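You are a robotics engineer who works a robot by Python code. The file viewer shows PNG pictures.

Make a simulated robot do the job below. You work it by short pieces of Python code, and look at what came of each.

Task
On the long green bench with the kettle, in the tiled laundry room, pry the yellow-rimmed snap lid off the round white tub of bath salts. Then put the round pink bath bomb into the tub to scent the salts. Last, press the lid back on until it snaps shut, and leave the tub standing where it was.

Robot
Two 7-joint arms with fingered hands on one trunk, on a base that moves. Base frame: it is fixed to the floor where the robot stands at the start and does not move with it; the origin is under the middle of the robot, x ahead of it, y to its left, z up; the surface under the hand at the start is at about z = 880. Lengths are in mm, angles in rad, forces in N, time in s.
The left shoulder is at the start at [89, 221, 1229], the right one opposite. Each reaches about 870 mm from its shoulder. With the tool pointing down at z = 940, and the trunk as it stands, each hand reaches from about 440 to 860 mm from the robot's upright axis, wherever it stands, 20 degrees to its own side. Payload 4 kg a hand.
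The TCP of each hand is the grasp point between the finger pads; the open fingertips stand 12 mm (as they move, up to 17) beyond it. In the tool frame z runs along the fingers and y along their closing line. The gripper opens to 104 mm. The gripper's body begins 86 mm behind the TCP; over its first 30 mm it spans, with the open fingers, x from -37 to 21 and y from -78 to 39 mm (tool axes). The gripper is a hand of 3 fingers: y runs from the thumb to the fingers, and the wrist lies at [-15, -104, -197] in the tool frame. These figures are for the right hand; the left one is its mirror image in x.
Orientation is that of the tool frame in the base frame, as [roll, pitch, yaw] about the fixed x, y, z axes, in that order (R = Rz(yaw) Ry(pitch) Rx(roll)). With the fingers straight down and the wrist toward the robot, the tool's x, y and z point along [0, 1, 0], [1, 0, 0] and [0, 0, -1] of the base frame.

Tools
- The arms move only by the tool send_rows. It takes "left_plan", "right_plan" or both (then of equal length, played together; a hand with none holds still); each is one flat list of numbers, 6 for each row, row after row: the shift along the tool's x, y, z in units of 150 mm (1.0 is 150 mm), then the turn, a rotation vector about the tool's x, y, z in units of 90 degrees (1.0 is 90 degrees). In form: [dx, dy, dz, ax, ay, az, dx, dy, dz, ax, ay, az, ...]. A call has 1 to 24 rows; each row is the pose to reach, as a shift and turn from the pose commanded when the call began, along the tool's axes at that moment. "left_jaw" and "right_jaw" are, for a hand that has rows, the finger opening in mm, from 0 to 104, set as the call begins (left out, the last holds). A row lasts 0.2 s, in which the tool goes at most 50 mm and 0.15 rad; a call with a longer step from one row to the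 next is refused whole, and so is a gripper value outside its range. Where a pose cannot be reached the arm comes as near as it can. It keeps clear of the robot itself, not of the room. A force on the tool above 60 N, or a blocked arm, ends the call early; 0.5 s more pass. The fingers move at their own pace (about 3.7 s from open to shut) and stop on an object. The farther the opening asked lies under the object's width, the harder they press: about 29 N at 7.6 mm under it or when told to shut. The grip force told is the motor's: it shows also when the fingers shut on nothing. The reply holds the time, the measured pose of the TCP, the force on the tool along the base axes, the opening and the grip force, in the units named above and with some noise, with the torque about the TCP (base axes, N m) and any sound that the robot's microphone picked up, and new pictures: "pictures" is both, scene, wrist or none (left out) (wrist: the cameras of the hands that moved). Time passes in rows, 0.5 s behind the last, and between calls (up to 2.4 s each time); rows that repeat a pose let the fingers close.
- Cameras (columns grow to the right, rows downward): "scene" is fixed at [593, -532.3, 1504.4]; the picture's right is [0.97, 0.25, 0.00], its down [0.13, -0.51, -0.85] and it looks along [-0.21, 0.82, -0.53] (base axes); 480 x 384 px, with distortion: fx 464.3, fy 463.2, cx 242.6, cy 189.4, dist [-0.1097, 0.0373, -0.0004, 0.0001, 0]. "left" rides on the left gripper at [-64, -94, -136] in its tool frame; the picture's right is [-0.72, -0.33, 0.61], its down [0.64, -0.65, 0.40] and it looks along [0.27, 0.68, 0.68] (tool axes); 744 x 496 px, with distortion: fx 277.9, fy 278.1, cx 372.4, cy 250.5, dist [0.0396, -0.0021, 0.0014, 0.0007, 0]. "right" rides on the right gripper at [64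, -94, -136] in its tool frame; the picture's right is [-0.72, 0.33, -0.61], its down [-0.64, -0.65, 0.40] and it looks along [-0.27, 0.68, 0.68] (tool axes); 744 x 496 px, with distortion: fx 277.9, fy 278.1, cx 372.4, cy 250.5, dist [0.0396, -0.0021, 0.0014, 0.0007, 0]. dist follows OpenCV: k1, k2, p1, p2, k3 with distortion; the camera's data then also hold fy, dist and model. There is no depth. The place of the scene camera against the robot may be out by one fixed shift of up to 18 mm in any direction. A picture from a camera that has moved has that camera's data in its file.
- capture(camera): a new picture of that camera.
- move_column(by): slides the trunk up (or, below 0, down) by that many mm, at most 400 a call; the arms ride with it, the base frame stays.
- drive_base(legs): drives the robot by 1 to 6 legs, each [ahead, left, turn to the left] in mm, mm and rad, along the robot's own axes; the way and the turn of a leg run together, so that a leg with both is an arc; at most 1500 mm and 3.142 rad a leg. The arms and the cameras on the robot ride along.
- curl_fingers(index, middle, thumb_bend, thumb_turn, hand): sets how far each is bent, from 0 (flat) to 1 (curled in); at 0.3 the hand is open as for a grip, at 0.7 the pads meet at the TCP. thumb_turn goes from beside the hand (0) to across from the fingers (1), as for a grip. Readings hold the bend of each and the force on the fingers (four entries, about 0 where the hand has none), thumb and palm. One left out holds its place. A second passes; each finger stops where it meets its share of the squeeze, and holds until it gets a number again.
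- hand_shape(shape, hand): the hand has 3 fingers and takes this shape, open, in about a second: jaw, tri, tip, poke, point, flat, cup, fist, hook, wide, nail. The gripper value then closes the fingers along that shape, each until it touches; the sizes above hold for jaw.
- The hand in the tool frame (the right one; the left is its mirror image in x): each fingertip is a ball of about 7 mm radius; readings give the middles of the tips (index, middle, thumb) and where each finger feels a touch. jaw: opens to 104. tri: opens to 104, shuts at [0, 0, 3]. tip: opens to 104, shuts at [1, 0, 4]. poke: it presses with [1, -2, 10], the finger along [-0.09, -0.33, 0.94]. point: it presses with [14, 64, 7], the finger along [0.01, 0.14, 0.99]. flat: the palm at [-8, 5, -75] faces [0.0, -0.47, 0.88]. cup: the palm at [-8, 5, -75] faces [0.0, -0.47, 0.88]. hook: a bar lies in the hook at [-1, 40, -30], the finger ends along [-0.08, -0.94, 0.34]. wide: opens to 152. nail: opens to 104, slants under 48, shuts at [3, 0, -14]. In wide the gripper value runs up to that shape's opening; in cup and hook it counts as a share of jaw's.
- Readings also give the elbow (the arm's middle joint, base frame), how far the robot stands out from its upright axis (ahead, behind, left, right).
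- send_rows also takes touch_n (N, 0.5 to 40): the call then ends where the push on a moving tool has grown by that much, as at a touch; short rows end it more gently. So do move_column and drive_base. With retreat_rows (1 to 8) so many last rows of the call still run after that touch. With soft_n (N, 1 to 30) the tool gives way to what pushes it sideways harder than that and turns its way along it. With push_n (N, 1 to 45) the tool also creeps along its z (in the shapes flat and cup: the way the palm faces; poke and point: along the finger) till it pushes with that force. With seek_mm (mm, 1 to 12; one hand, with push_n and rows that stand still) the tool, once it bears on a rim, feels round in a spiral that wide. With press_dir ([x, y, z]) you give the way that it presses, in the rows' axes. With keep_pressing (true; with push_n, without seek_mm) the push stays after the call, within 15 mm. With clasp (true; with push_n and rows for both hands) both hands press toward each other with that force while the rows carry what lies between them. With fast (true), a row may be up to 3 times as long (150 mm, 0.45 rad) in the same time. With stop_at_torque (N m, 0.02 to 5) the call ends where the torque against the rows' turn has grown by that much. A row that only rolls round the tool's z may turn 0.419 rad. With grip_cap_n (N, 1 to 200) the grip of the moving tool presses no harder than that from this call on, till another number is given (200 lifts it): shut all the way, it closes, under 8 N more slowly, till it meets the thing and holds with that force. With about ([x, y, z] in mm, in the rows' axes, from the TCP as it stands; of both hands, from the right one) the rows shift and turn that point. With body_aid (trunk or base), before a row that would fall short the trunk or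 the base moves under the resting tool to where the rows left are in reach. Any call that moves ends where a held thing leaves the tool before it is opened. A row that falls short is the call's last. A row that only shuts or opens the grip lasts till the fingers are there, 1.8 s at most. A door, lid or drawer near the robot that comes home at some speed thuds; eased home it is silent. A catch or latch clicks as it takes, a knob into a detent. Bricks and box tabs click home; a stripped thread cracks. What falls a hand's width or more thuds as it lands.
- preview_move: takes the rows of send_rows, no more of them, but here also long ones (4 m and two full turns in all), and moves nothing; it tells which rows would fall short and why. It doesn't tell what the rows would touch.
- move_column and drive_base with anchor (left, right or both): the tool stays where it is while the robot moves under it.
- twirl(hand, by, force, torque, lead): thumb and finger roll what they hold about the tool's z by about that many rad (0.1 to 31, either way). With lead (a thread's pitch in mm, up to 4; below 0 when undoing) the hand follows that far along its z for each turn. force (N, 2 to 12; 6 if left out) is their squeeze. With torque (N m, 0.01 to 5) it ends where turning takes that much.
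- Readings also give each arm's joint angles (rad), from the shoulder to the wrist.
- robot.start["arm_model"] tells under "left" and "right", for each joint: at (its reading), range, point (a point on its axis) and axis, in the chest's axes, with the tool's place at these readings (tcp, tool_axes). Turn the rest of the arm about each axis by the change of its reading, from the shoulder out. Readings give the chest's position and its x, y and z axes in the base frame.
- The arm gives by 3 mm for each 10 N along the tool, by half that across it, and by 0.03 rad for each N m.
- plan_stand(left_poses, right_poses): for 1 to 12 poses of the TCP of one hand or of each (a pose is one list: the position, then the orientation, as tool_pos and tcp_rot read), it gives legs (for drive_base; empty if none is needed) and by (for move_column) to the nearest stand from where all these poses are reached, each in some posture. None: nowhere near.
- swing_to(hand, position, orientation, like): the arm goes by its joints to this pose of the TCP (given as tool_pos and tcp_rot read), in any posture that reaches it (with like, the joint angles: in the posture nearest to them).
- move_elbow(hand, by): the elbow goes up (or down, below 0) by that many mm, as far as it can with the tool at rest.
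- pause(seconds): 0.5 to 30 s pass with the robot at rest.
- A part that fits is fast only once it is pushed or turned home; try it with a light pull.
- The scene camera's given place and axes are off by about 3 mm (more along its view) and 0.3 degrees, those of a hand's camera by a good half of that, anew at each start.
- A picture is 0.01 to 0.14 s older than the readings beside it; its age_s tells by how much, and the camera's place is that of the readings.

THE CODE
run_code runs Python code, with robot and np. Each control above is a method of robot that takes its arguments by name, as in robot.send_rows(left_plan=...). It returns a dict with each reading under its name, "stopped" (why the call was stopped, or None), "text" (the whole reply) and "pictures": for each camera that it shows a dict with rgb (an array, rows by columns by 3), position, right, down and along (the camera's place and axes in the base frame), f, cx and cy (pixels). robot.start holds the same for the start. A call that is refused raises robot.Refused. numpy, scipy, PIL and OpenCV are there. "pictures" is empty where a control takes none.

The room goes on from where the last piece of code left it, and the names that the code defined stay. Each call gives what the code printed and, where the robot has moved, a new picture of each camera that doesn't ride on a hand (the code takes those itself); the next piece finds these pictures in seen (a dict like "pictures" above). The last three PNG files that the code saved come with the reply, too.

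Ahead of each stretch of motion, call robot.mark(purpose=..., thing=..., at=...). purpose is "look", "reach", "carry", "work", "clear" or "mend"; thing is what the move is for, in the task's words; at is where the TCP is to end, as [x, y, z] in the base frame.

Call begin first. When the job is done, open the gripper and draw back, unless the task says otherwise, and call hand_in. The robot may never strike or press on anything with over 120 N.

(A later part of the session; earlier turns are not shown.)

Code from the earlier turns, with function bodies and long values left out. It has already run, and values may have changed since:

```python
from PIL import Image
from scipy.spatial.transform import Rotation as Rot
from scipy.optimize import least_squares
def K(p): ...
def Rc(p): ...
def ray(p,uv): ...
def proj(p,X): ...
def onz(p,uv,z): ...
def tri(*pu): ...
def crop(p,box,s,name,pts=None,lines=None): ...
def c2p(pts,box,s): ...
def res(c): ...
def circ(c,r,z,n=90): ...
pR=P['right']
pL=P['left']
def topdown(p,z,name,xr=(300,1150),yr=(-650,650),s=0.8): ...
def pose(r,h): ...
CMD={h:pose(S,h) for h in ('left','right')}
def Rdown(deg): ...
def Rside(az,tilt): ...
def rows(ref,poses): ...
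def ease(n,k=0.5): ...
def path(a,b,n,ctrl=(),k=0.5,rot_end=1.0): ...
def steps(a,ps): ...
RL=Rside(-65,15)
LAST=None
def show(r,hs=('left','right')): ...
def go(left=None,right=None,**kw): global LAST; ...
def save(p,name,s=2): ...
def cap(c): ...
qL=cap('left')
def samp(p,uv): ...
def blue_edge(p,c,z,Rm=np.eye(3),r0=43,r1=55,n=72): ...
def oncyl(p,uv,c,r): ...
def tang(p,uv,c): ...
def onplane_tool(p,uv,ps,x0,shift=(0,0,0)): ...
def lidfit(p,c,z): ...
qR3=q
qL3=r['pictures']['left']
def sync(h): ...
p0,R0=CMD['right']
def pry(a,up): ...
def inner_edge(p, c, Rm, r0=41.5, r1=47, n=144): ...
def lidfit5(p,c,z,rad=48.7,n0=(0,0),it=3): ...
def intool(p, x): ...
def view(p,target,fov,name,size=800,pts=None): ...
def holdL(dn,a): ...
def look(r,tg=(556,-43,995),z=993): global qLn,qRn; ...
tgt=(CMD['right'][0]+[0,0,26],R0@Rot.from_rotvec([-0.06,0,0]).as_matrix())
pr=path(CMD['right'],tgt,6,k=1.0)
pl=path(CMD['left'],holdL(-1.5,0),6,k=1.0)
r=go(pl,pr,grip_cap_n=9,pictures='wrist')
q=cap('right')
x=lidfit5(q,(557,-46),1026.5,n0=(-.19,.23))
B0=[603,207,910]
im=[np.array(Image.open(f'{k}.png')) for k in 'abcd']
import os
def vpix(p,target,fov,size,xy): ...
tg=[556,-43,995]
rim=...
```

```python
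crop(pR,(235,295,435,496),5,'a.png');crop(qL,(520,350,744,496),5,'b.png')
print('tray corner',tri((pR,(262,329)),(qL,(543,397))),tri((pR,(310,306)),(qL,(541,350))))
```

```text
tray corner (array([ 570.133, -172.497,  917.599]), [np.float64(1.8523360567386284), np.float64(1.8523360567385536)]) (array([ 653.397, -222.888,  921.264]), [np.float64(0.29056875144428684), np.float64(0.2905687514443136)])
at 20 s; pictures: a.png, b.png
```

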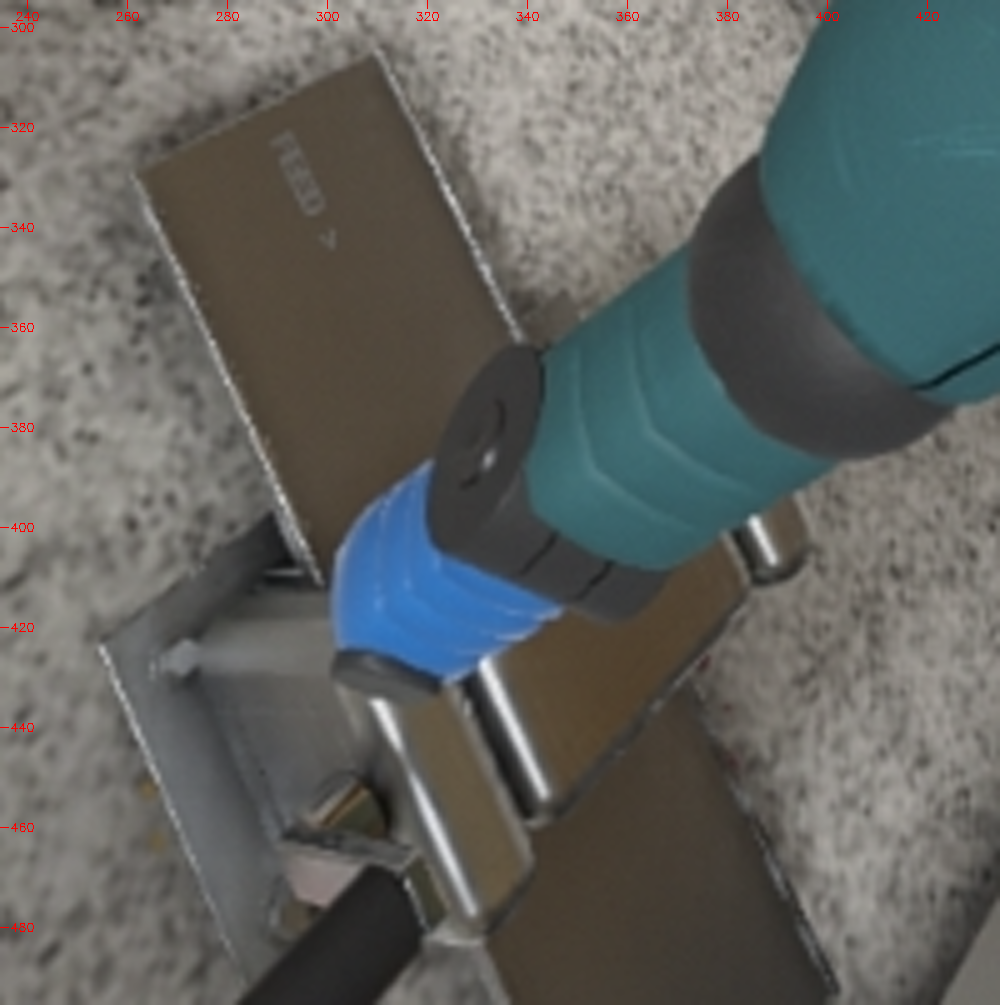

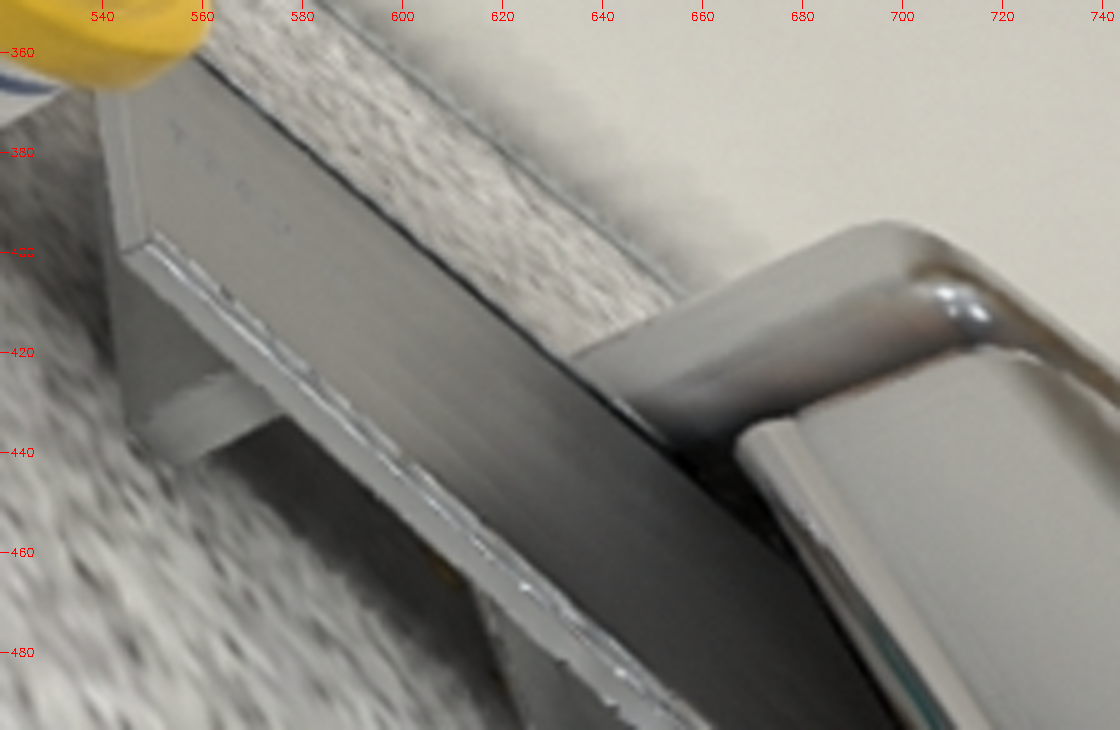

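```python
sync('right');sync('left')
nt=np.array([0.309,0.029,-0.997]);nt/=np.linalg.norm(nt)
Rr=CMD['right'][1]; RLev=Rot.align_vectors([[0,0,1]],[Rr@nt])[0].as_matrix()@Rr
aside=np.array([555,-200,1055.])
pr=path(CMD['right'],(aside,RLev),10,ctrl=[CMD['right'][0]+[0,-10,40]],k=0.9)
pv=robot.preview_move(right_plan=rows(CMD['right'],pr+[(np.array([557,-42,990.]),RLev)]));print(pv['text'])
if 'every row' in pv['text']:
    robot.mark(purpose='carry',thing='yellow-rimmed snap lid, held aside of the open tub',at=[float(v) for v in aside])
    r=go([CMD['left']]*10,pr,left_jaw=138,pictures='both')
    qRn=r['pictures']['right'];qLn=r['pictures']['left'];qSn=r['pictures']['scene']
    x=lidfit5(qRn,aside[:2]+[0,-3],1058);print(x,intool(qRn,x[0]))
    view(qLn,[556,-43,970],200,'a.png',900);view(qRn,[556,-43,970],200,'b.png',900);view(qSn,[546,-41,970],200,'c.png',900)
```

```text
right hand would fall short: row 8, 9, 10 (row 8: joint 7 at its end (1 is at the shoulder); short by 6.0 mm and 0.017 rad; another posture of the arm reaches the last pose; with body_aid the robot looks for a place from which the rows are in reach)
right fingertips at the last pose, as now bent (base frame): [[600.0, 3.0, 991.0], [610.0, -9.0, 985.0], [508.0, -84.0, 990.0]]
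at 20 s; pictures: scene
```

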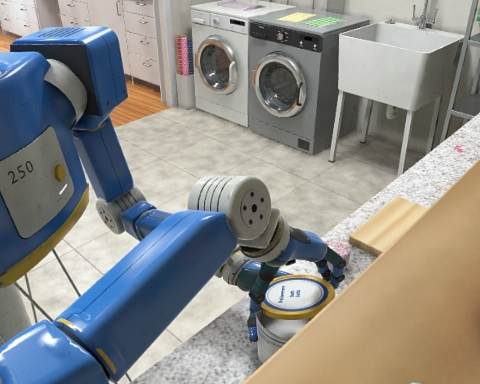

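```python
Rz=lambda d:Rot.from_rotvec([0,0,np.radians(d)]).as_matrix()
RA=Rz(-22)@RLev
pr=path(CMD['right'],(aside,RA),10,ctrl=[CMD['right'][0]+[0,-10,40]],k=0.9)
pv=robot.preview_move(right_plan=rows(CMD['right'],pr+[(np.array([557,-42,990.]),Rz(-10)@RLev)]));print(pv['text'])
if 'every row' in pv['text']:
    robot.mark(purpose='carry',thing='yellow-rimmed snap lid, held aside of the open tub',at=[float(v) for v in aside])
    r=go([CMD['left']]*10,pr,left_jaw=138,pictures='both')
    qRn=r['pictures']['right'];qLn=r['pictures']['left'];qSn=r['pictures']['scene']
    view(qLn,[556,-43,970],200,'a.png',900);view(qRn,[556,-43,970],200,'b.png',900);view(qSn,[546,-41,970],200,'c.png',900)
    x=lidfit5(qRn,aside[:2]+[0,-3],1058);print(x,intool(qRn,x[0]))
```

```text
every row is in reach
right fingertips at the last pose, as now bent (base frame): [[607.0, -5.0, 991.0], [615.0, -19.0, 985.0], [502.0, -74.0, 990.0]]
t 22.8 stopped None
  left [559.9, -37.6, 935.6] [-3.125, 1.307, 2.024] F [0.4, -0.1, -0.1] T [0.03, 0.02, -0.03] w 138.6 g 0.0
     tips [[-6.0, 75.5, -8.8], [11.3, 75.8, -5.6], [-0.1, -76.0, -8.2]] ff [0.0, 0.0, 0.0, 0.0, 0.1, 0.0] q [0.054, 0.154, -0.501, 1.925, -0.019, -0.541, 1.593] elb [114.3, 259.1, 902.4]
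  right [556.2, -198.1, 1056.4] [3.117, -0.292, 1.88] F [0.0, 0.6, 1.0] T [-0.01, -0.04, 0.01] w 109.7 g 8.9
     tips [[6.8, 61.3, 1.3], [-11.3, 60.9, 2.9], [0.1, -64.8, -0.6]] ff [6.9, 6.1, 0.0, 0.0, 13.4, 0.1] q [0.845, 1.353, -0.71, 2.009, -1.712, 0.96, -2.505] elb [233.2, -507.4, 1207.5]
   right_touch [[5.8, 55.4, 3.4], [-11.5, 55.6, 3.8], [0.2, -60.1, -3.3]]
   left joints allow a turn about the tool's z of [5.411, -0.873]
   right joints allow a turn about the tool's z of [6.109, -0.175]
(array([ 553.999, -203.075, 1057.381,    0.006,    0.006]), 83, 0.02) (array([-1.3, -2.4, -2.9]), array([ 0.296,  0.027, -0.955]))
at 23 s; pictures: scene, a.png, b.png, c.png
```

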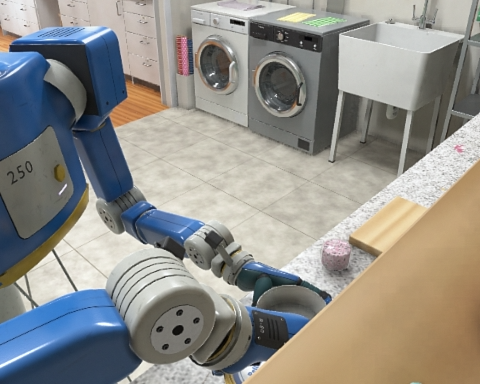

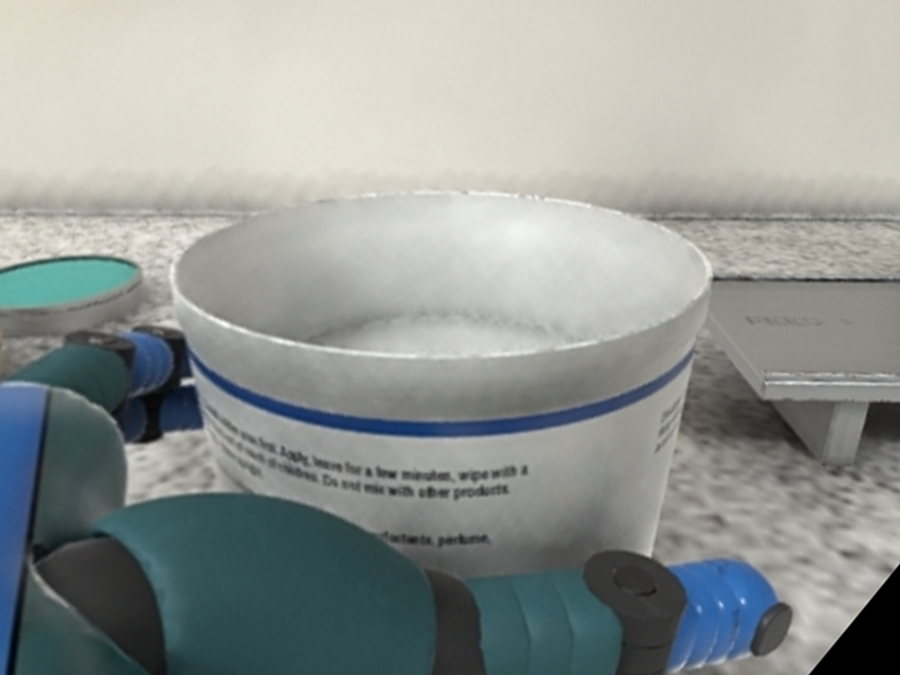

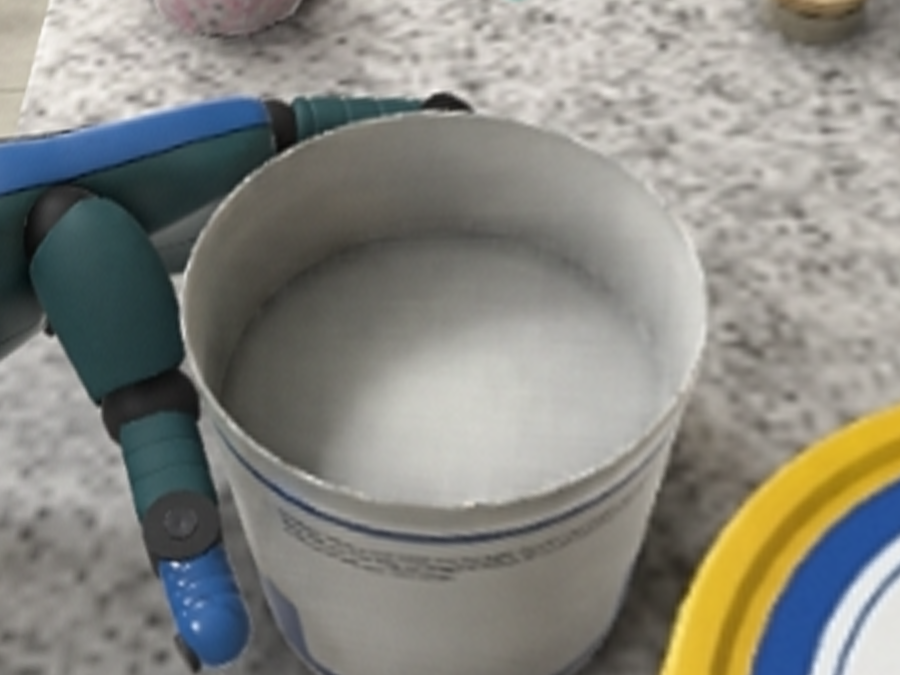

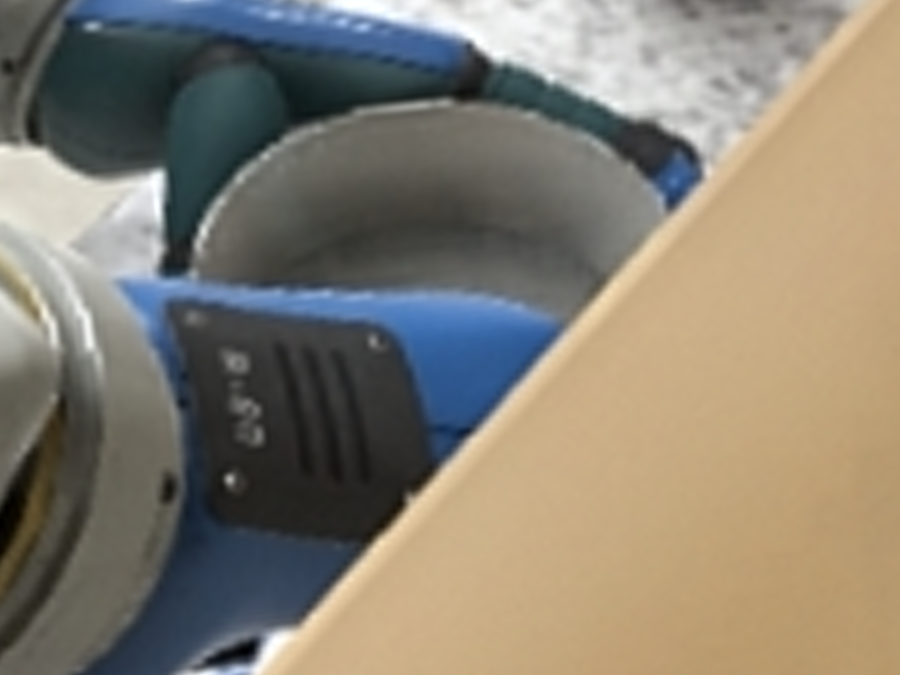

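```python
qR7,qL7,qS7=qRn,qLn,qSn
tg=[556,-43,970]
rimR=[vpix(qR7,tg,200,900,xy) for xy in ((181,310),(200,240),(260,168),(350,122),(450,111),(550,130),(640,184),(695,255),(707,320),(682,405),(620,462),(540,495),(460,505),(370,498),(280,463),(210,398))]
rimL=[vpix(qL7,tg,200,900,xy) for xy in ((172,275),(200,237),(270,210),(360,194),(450,191),(550,198),(640,218),(698,248),(712,273),(685,312),(610,338),(520,353),(430,356),(330,350),(240,330),(190,303))]
def cfit(p,uv,z,c0=(556,-43,54)):
    X=np.array([onz(p,u,z)[:2] for u in uv]); s=least_squares(lambda c:np.linalg.norm(X-c[:2],axis=1)-c[2],c0); return s.x.round(1),round(float(s.fun.std()),2)
for z in (989,990,991,992): print(z,cfit(qR7,rimR,z),cfit(qL7,rimL,z))
def farwall(p,uv,c,r):
    o,d=ray(p,uv); a=d[:2]@d[:2]; b=2*d[:2]@(o[:2]-c); cc=(o[:2]-c)@(o[:2]-c)-r*r; t=(-b+np.sqrt(b*b-4*a*cc))/(2*a); return (o+t*d).round(1)
c=cfit(qR7,rimR,991)[0][:2]
print([farwall(qR7,vpix(qR7,tg,200,900,xy),c,51) for xy in ((300,270),(370,240),(450,232),(530,242),(600,280))])
c=cfit(qL7,rimL,991)[0][:2]
print([farwall(qL7,vpix(qL7,tg,200,900,xy),c,51) for xy in ((350,322),(440,312),(530,320))])
q=cap('right');x=lidfit5(q,aside[:2]+[0,-3],1058);print(x,intool(q,x[0]))
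```

```text
989 (array([554.2, -43.6,  55.1]), 0.66) (array([563. , -44.6,  56.7]), 0.6)
990 (array([553.8, -44.4,  54.8]), 0.66) (array([560. , -43.1,  55.5]), 0.58)
991 (array([553.3, -45.1,  54.5]), 0.65) (array([557. , -41.5,  54.2]), 0.57)
992 (array([552.9, -45.9,  54.3]), 0.65) (array([553.9, -39.9,  53. ]), 0.56)
[array([541.5,   4.5, 956. ]), array([561.5,   5.2, 955.3]), array([580.6,  -2. , 954.4]), array([595.4, -16.3, 955.6]), array([603.4, -35.5, 955.1])]
[array([607.9, -38.3, 955.9]), array([602.5, -64.5, 956. ]), array([584.7, -84.3, 956. ])]
(array([ 553.961, -203.1  , 1057.463,    0.007,    0.006]), 83, 0.02) (array([-1.3, -2.4, -3. ]), array([ 0.295,  0.028, -0.955]))
at 23 s; pictures: none, as the robot has not moved
```

```python
sync('left')
BOMB=np.array([608.5,208.0])
RB=Rdown(0)@Rot.from_rotvec([-np.radians(6),0,0]).as_matrix()
preB=np.array([*BOMB,975]); p0L=CMD['left'][0]
n=15
pl=path(CMD['left'],(preB,RB),n,ctrl=[p0L-170*RL[:,2],[585,205,1060]],k=0.35)
# delay the turn until the fingers have left the tub
rv=Rot.from_matrix(CMD['left'][1].T@RB).as_rotvec(); w=np.cumsum([0.1,0.4,0.9]+[1]*10+[0.9,0.6]); w/=w[-1]
pl=[(p,CMD['left'][1]@Rot.from_rotvec(rv*s).as_matrix()) for (p,_),s in zip(pl,w)]
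print(steps(CMD['left'],pl))
for i,(p,R) in enumerate(pl):
    hw=max(84,138-28*0.2*(i+1))/2+7
    T=np.array([[0,hw,3],[0,-hw,3],[0,-hw+10,-25]])@R.T+p
    print(p.round(),(np.linalg.norm(T[:,:2]-[556,-42],axis=1)-61).round(),T[:,2].round())
pv=robot.preview_move(left_plan=rows(CMD['left'],pl+[(np.array([*BOMB,912]),RB),(np.array([*BOMB,1040]),RB),(np.array([553,-41,1040]),Rz(-25)@RB),(np.array([553,-41,975]),Rz(-25)@RB)]));print(pv['text'])
```

```text
(np.float64(24.0769584581873), 0.10469734726326524)
[554. -25. 940.] [19.  8.  9.] [939. 939. 946.]
[548.  -9. 945.] [22. 10. 17.] [944. 943. 952.]
[543.   8. 951.] [29. 16. 29.] [952. 947. 959.]
[539.  27. 958.] [40. 27. 43.] [960. 953. 967.]
[536.  48. 966.] [54. 41. 59.] [969. 959. 976.]
[535.  70. 975.] [71. 58. 76.] [979. 967. 986.]
[536.  92. 984.] [90. 76. 93.] [988. 976. 997.]
[541. 113. 993.] [109.  95. 111.] [ 998.  984. 1008.]
[ 547.  135. 1002.] [129. 114. 128.] [1006.  993. 1017.]
[ 557.  155. 1009.] [149. 133. 145.] [1012.  999. 1025.]
[ 568.  174. 1012.] [168. 151. 160.] [1016. 1003. 1030.]
[ 582.  190. 1011.] [186. 167. 174.] [1014. 1001. 1030.]
[ 594.  201. 1002.] [199. 179. 184.] [1005.  993. 1022.]
[603. 206. 989.] [206. 186. 188.] [ 991.  980. 1009.]
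[608. 208. 975.] [209. 189. 189.] [977. 967. 996.]
every row is in reach
left fingertips at the last pose, as now bent (base frame): [[617.0, -78.0, 992.0], [625.0, -62.0, 990.0], [482.0, -8.0, 974.0]]
at 23 s; pictures: scene
```

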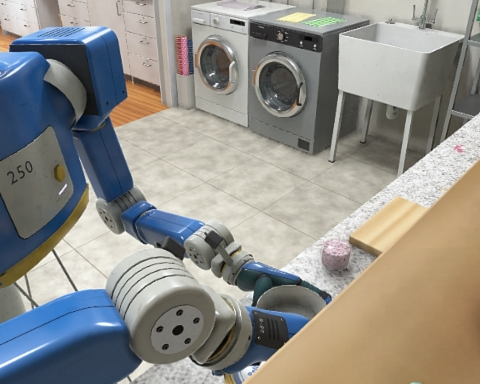

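```python
sh=[3,5,6,6,5,4,3,2,1,0,0,0,0,0,0]
pl2=[(p-s*RL[:,1],R) for (p,R),s in zip(pl,sh)]
robot.mark(purpose='reach',thing='round pink bath bomb',at=[608.5,208,911])
r=go(left=pl2,left_jaw=84,pictures='wrist')
qL8=r['pictures']['left'];qR8=cap('right')
def lidnow(q=None):
    q=q or cap('right'); p,R=pose(LAST,'right'); c=p+R@np.array([-2,-4,-2.]); n=R@nt
    x=lidfit5(q,c[:2],c[2],n0=n[:2]/n[2]);print('lid',x,intool(q,x[0])); return x[0]
lidnow(qR8)
save(qL8,'left.png');save(qR8,'right.png');view(qL8,[608.5,208,905],130,'a.png',800,np.vstack([circ(BOMB,27,923,36),circ(BOMB,27,885,36)]))
```

```text
t 26.3 stopped None
  left [607.4, 208.6, 975.1] [3.03, -0.003, 1.573] F [0.1, 0.4, -0.2] T [0.02, 0.03, 0.02] w 83.3 g 0.1
     tips [[-5.9, 48.3, 3.8], [11.3, 49.3, 3.9], [0.6, -50.5, 3.8]] ff [0.0, 0.1, 0.0, 0.1, 0.0, 0.1] q [0.677, 0.963, -0.616, 1.984, 0.621, -1.342, 0.913] elb [269.9, 452.2, 1094.3]
  right [557.3, -197.5, 1057.7] [3.118, -0.292, 1.883] F [0.5, 0.0, -0.6] T [0.02, -0.01, -0.02] w 109.7 g 9.5
     tips [[6.8, 61.3, 1.3], [-11.3, 60.9, 2.9], [0.1, -64.8, -0.6]] ff [7.0, 6.1, 0.0, 0.0, 13.3, 0.1] q [0.845, 1.356, -0.709, 2.011, -1.707, 0.963, -2.505] elb [232.5, -506.6, 1207.3]
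   right_touch [[6.1, 55.8, 2.3], [-11.1, 57.2, 4.4], [-0.1, -59.7, -3.6]]
   left joints allow a turn about the tool's z of [3.665, -2.094]
lid (array([ 554.203, -201.293, 1057.296,    0.004,    0.007]), 83, 0.02) (array([-1.3, -2.3, -2.9]), array([ 0.295,  0.027, -0.955]))
at 26 s; pictures: scene, left.png, right.png, a.png
```

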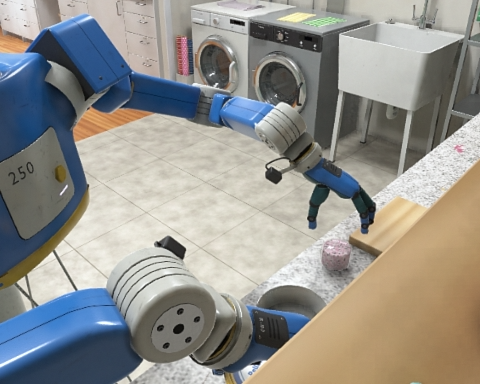

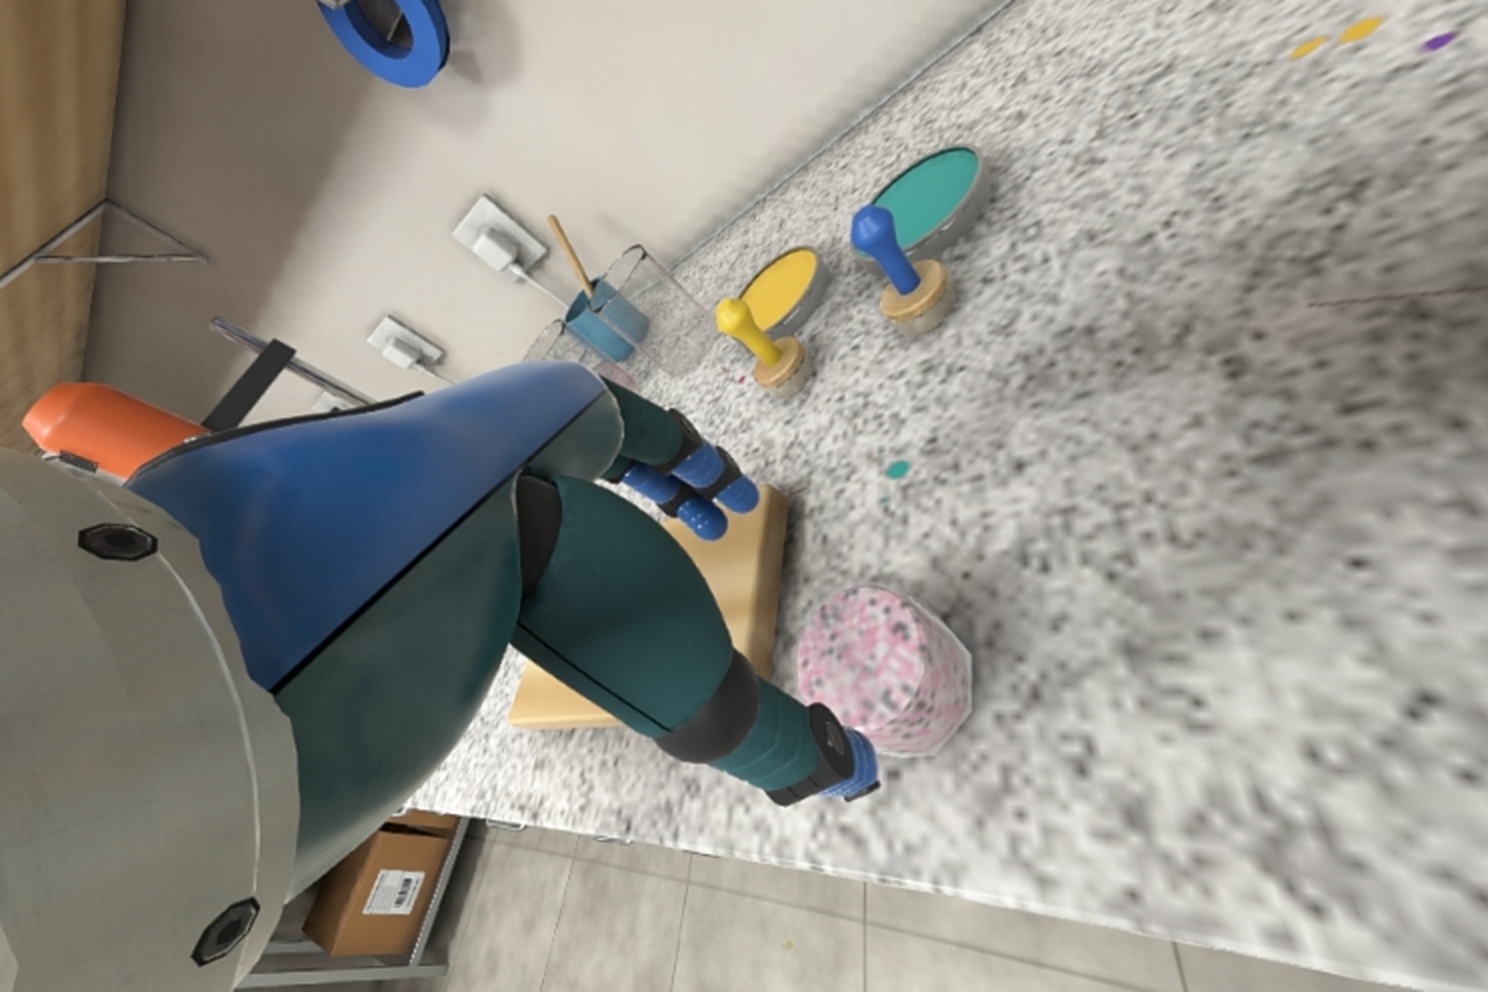

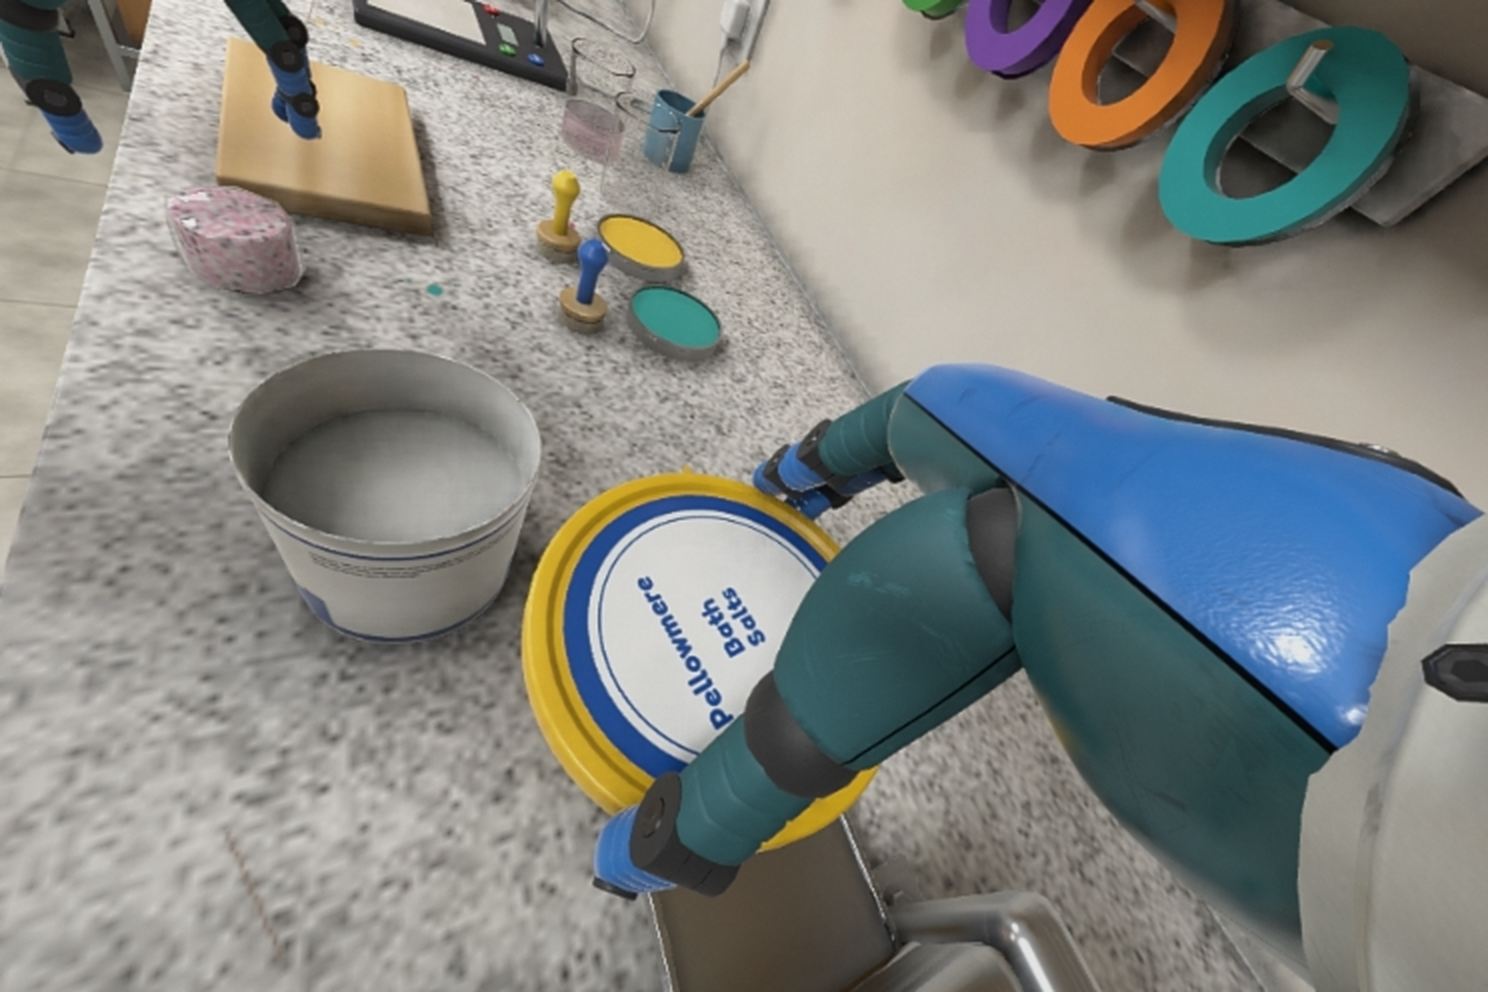

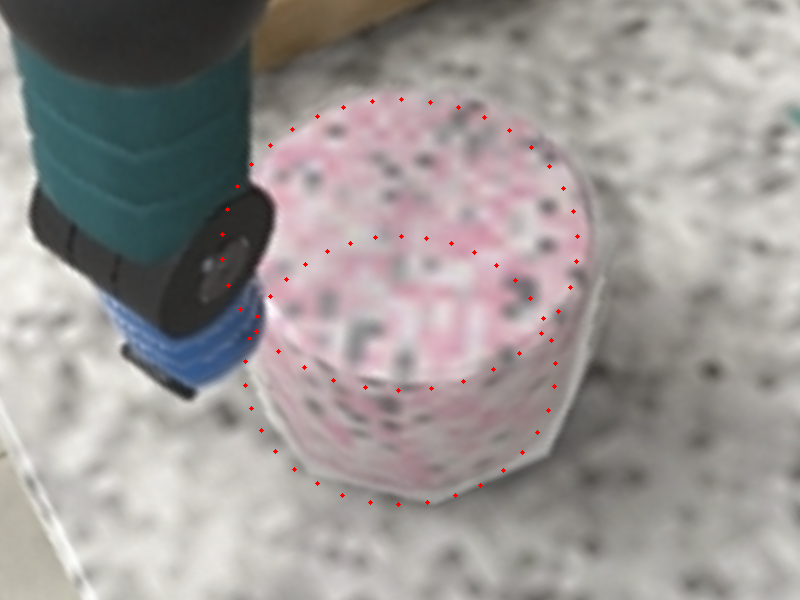

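```python
sync('left')
gB=np.array([610.5,205.5,911])
r=go(left=path(CMD['left'],(gB,RB),5,k=0.9),left_jaw=72)
r=go(left=[CMD['left']],left_jaw=35,grip_cap_n=10,pictures='wrist')
qL9=r['pictures']['left'];qR9=cap('right');lidnow(qR9)
view(qR9,[610,206,925],170,'a.png',900);view(qL9,[610,206,915],150,'b.png',900)
```

```text
t 27.8 stopped None
  left [609.3, 205.1, 910.1] [3.041, 0.0, 1.573] F [-0.7, -0.1, 0.0] T [0.0, 0.01, 0.0] w 73.0 g 0.1
     tips [[-5.2, 42.9, 4.4], [11.2, 43.1, 3.6], [0.8, -43.7, 2.7]] ff [0.1, 0.0, 0.0, 0.0, 0.1, 0.0] q [0.607, 0.908, -0.689, 1.904, 0.508, -1.229, 0.932] elb [256.1, 446.2, 1067.0]
  right [557.3, -197.6, 1057.5] [3.118, -0.292, 1.883] F [0.3, 0.4, -0.1] T [-0.02, -0.01, 0.01] w 109.7 g 9.2
     tips [[6.8, 61.3, 1.3], [-11.3, 60.9, 2.9], [0.1, -64.8, -0.6]] ff [6.9, 6.1, 0.1, 0.0, 13.3, 0.0] q [0.843, 1.356, -0.709, 2.011, -1.71, 0.96, -2.505] elb [232.5, -506.6, 1207.3]
   right_touch [[6.5, 56.7, 3.2], [-11.0, 55.5, 3.7], [0.0, -60.4, -3.4]]
   left joints allow a turn about the tool's z of [3.491, -2.269]
t 29.3 stopped None
  left [609.0, 205.4, 909.8] [3.041, 0.0, 1.573] F [0.0, -0.5, 0.9] T [-0.01, 0.03, -0.04] w 33.9 g 0.0
     tips [[-6.0, 22.8, 4.1], [11.1, 23.2, 3.8], [0.5, -24.4, 3.2]] ff [0.0, 0.1, 0.0, 0.0, 0.0, 0.1] q [0.606, 0.909, -0.689, 1.906, 0.508, -1.229, 0.932] elb [255.5, 447.4, 1069.6]
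  right [557.3, -197.6, 1057.6] [3.118, -0.292, 1.883] F [-0.7, 0.2, 0.0] T [0.01, 0.01, 0.02] w 109.7 g 8.4
     tips [[6.8, 61.3, 1.3], [-11.3, 60.9, 2.9], [0.1, -64.8, -0.6]] ff [7.0, 6.1, 0.1, 0.0, 13.3, 0.0] q [0.843, 1.356, -0.709, 2.011, -1.709, 0.96, -2.505] elb [232.5, -506.6, 1207.3]
   left_mean force [0.01, -0.11, 0.01]
   right_mean force [0.04, -0.22, 0.05]
   right_touch [[6.4, 55.9, 3.4], [-11.7, 55.8, 3.0], [-0.7, -59.9, -3.2]]
   left joints allow a turn about the tool's z of [3.491, -2.269]
lid (array([ 554.188, -201.371, 1057.163,    0.004,    0.006]), 83, 0.03) (array([-1.3, -2.3, -2.8]), array([ 0.294,  0.027, -0.955]))
at 29 s; pictures: scene, a.png, b.png
```

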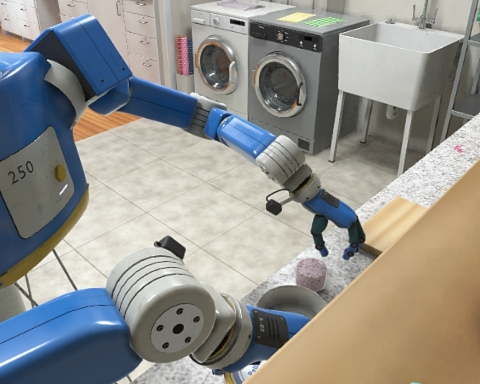

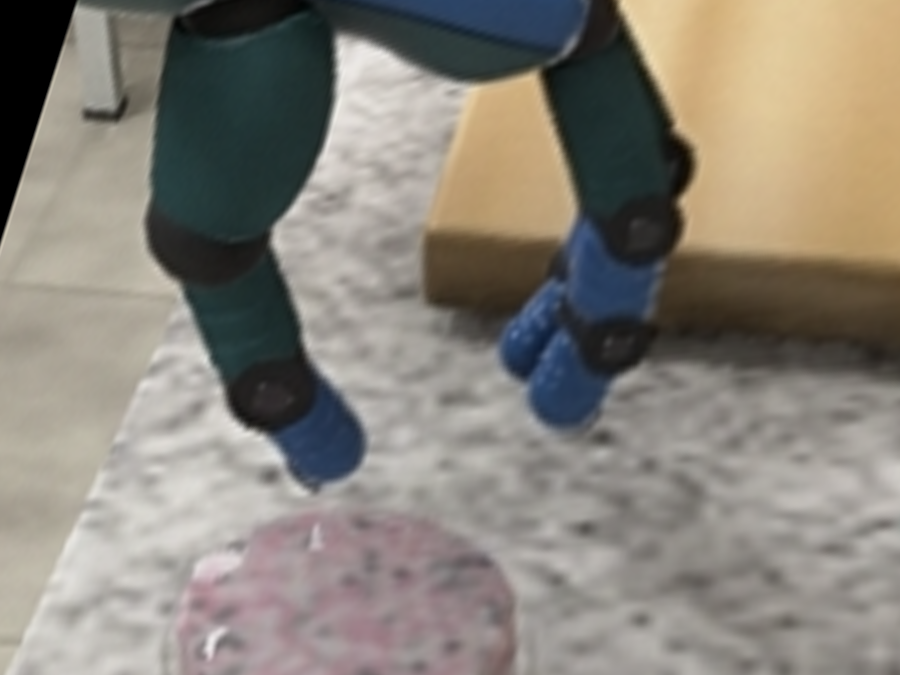

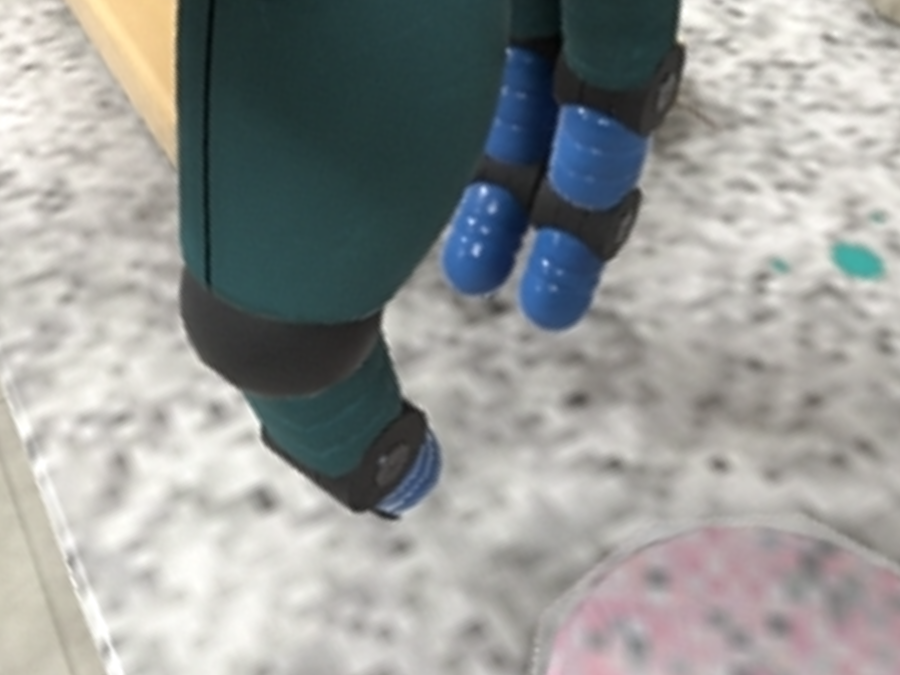

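```python
qL10=cap('left');qR10=cap('right');qS10=cap('scene')
save(qL10,'left.png');save(qR10,'right.png');crop(qS10,(260,200,390,330),7,'a.png')
print(LAST['text'])
```

```text
clock: 29.3
left_tool_pos: [609.0, 205.4, 909.8]
left_tcp_rot: [3.041, 0.0, 1.573]
left_force: [0.0, -0.5, 0.9]
left_mean force: [0.01, -0.11, 0.01]
left_ft_torque: [-0.01, 0.03, -0.04]
left_grip_width: 33.9
left_grasp_force: 0.0
left_shape: wide
left_bend: [0.58, 0.57, 0.57, 1.0]
left_finger forces: [0.0, 0.1, 0.0, 0.0, 0.0, 0.1]
left_fingertips: [[-6.0, 22.8, 4.1], [11.1, 23.2, 3.8], [0.5, -24.4, 3.2]]
left_joint angles: [0.606, 0.909, -0.689, 1.906, 0.508, -1.229, 0.932]
left_elbow: [255.5, 447.4, 1069.6]
right_tool_pos: [557.3, -197.6, 1057.6]
right_tcp_rot: [3.118, -0.292, 1.883]
right_force: [-0.7, 0.2, 0.0]
right_mean force: [0.04, -0.22, 0.05]
right_ft_torque: [0.01, 0.01, 0.02]
right_grip_width: 109.7
right_grasp_force: 8.4
right_shape: wide
right_bend: [0.28, 0.29, 0.18, 0.97]
right_finger forces: [7.0, 6.1, 0.1, 0.0, 13.3, 0.0]
right_fingertips: [[6.8, 61.3, 1.3], [-11.3, 60.9, 2.9], [0.1, -64.8, -0.6]]
right_touch: [[6.4, 55.9, 3.4], [-11.7, 55.8, 3.0], [-0.7, -59.9, -3.2]]
right_joint angles: [0.843, 1.356, -0.709, 2.011, -1.709, 0.96, -2.505]
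right_elbow: [232.5, -506.6, 1207.3]
left joints allow a turn about the tool's z of: [3.491, -2.269]
trunk travel left (down, up): [-632.0, 308.0]
robot x, y, heading: [1.8, -4.1, -0.002]
stands out: [667.0, 340.0, 525.0, 581.0]
chest position: [3.2, -0.7, 1216.5]
chest axes: [[1.0, 0.0, -0.0025], [0.0, 1.0, 0.0003], [0.0025, -0.0003, 1.0]]
at 29 s; pictures: left.png, right.png, a.png
```

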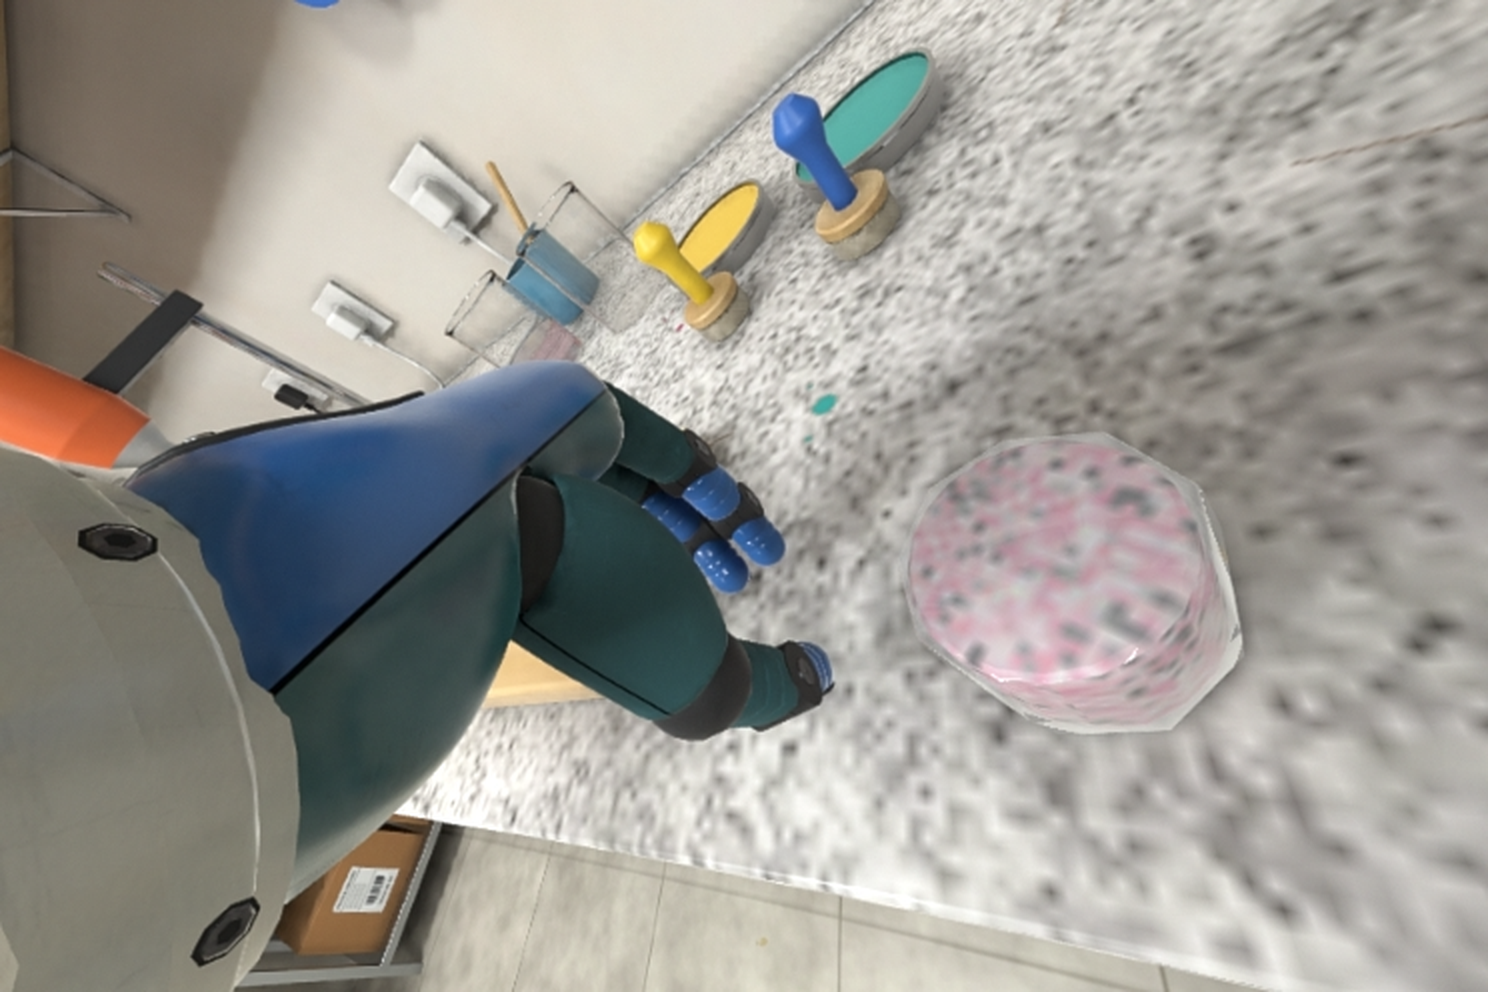

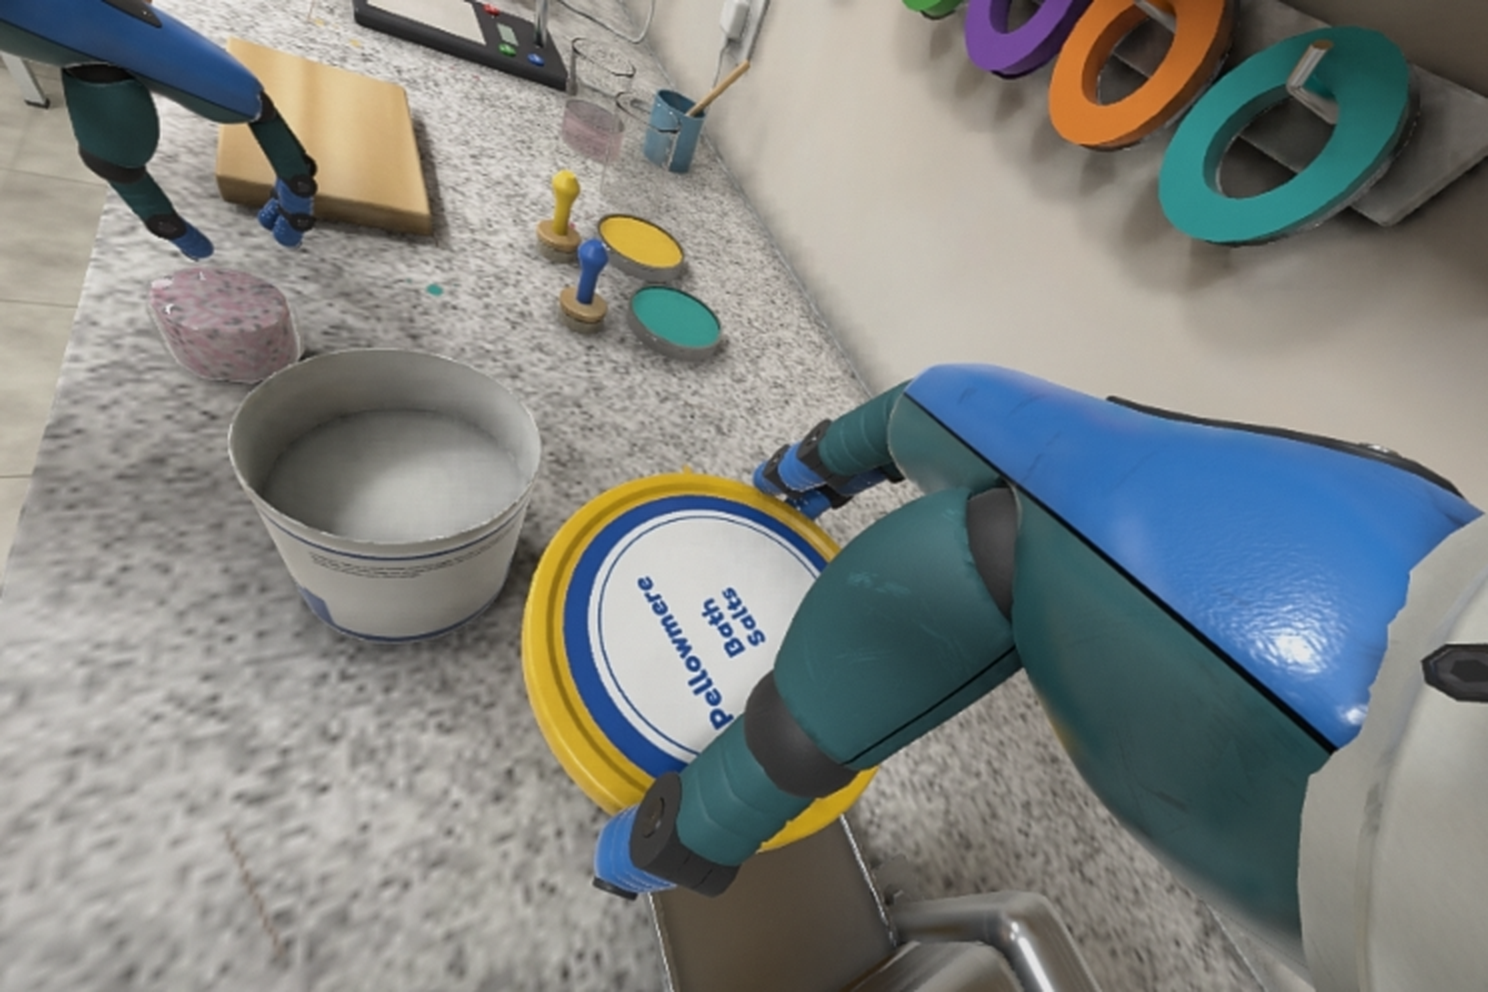

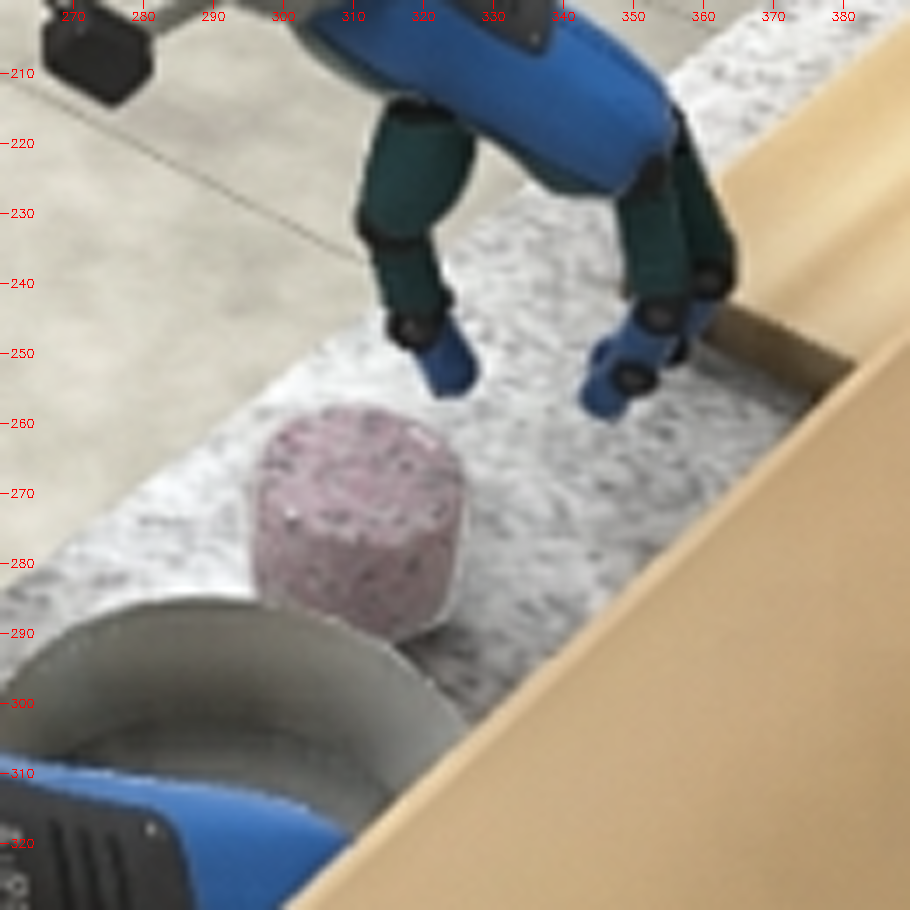

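```python
X,e=tri((qL10,(529,280)),(qR10,(111,150)));print(X,e)
topdown(qL10,923,'a.png',(int(X[0])-50,int(X[0])+50),(int(X[1])-50,int(X[1])+50),6)
topdown(qL8,923,'b.png',(560,660),(157,257),6)
topdown(qR10,923,'c.png',(int(X[0])-50,int(X[0])+50),(int(X[1])-50,int(X[1])+50),6)
topdown(qR8,923,'d.png',(560,660),(157,257),6)
im=[np.array(Image.open(f'{k}.png')) for k in 'abcd']
for k in 'abcd': os.remove(f'{k}.png')
im=[i[:600,:600] for i in im]
Image.fromarray(np.vstack([np.hstack(im[:2]),np.hstack(im[2:])])).save('m.png')
```

```text
[564.778 134.926 922.524] [np.float64(1.1428780648106676), np.float64(1.1428780648107841)]
at 29 s; pictures: m.png
```

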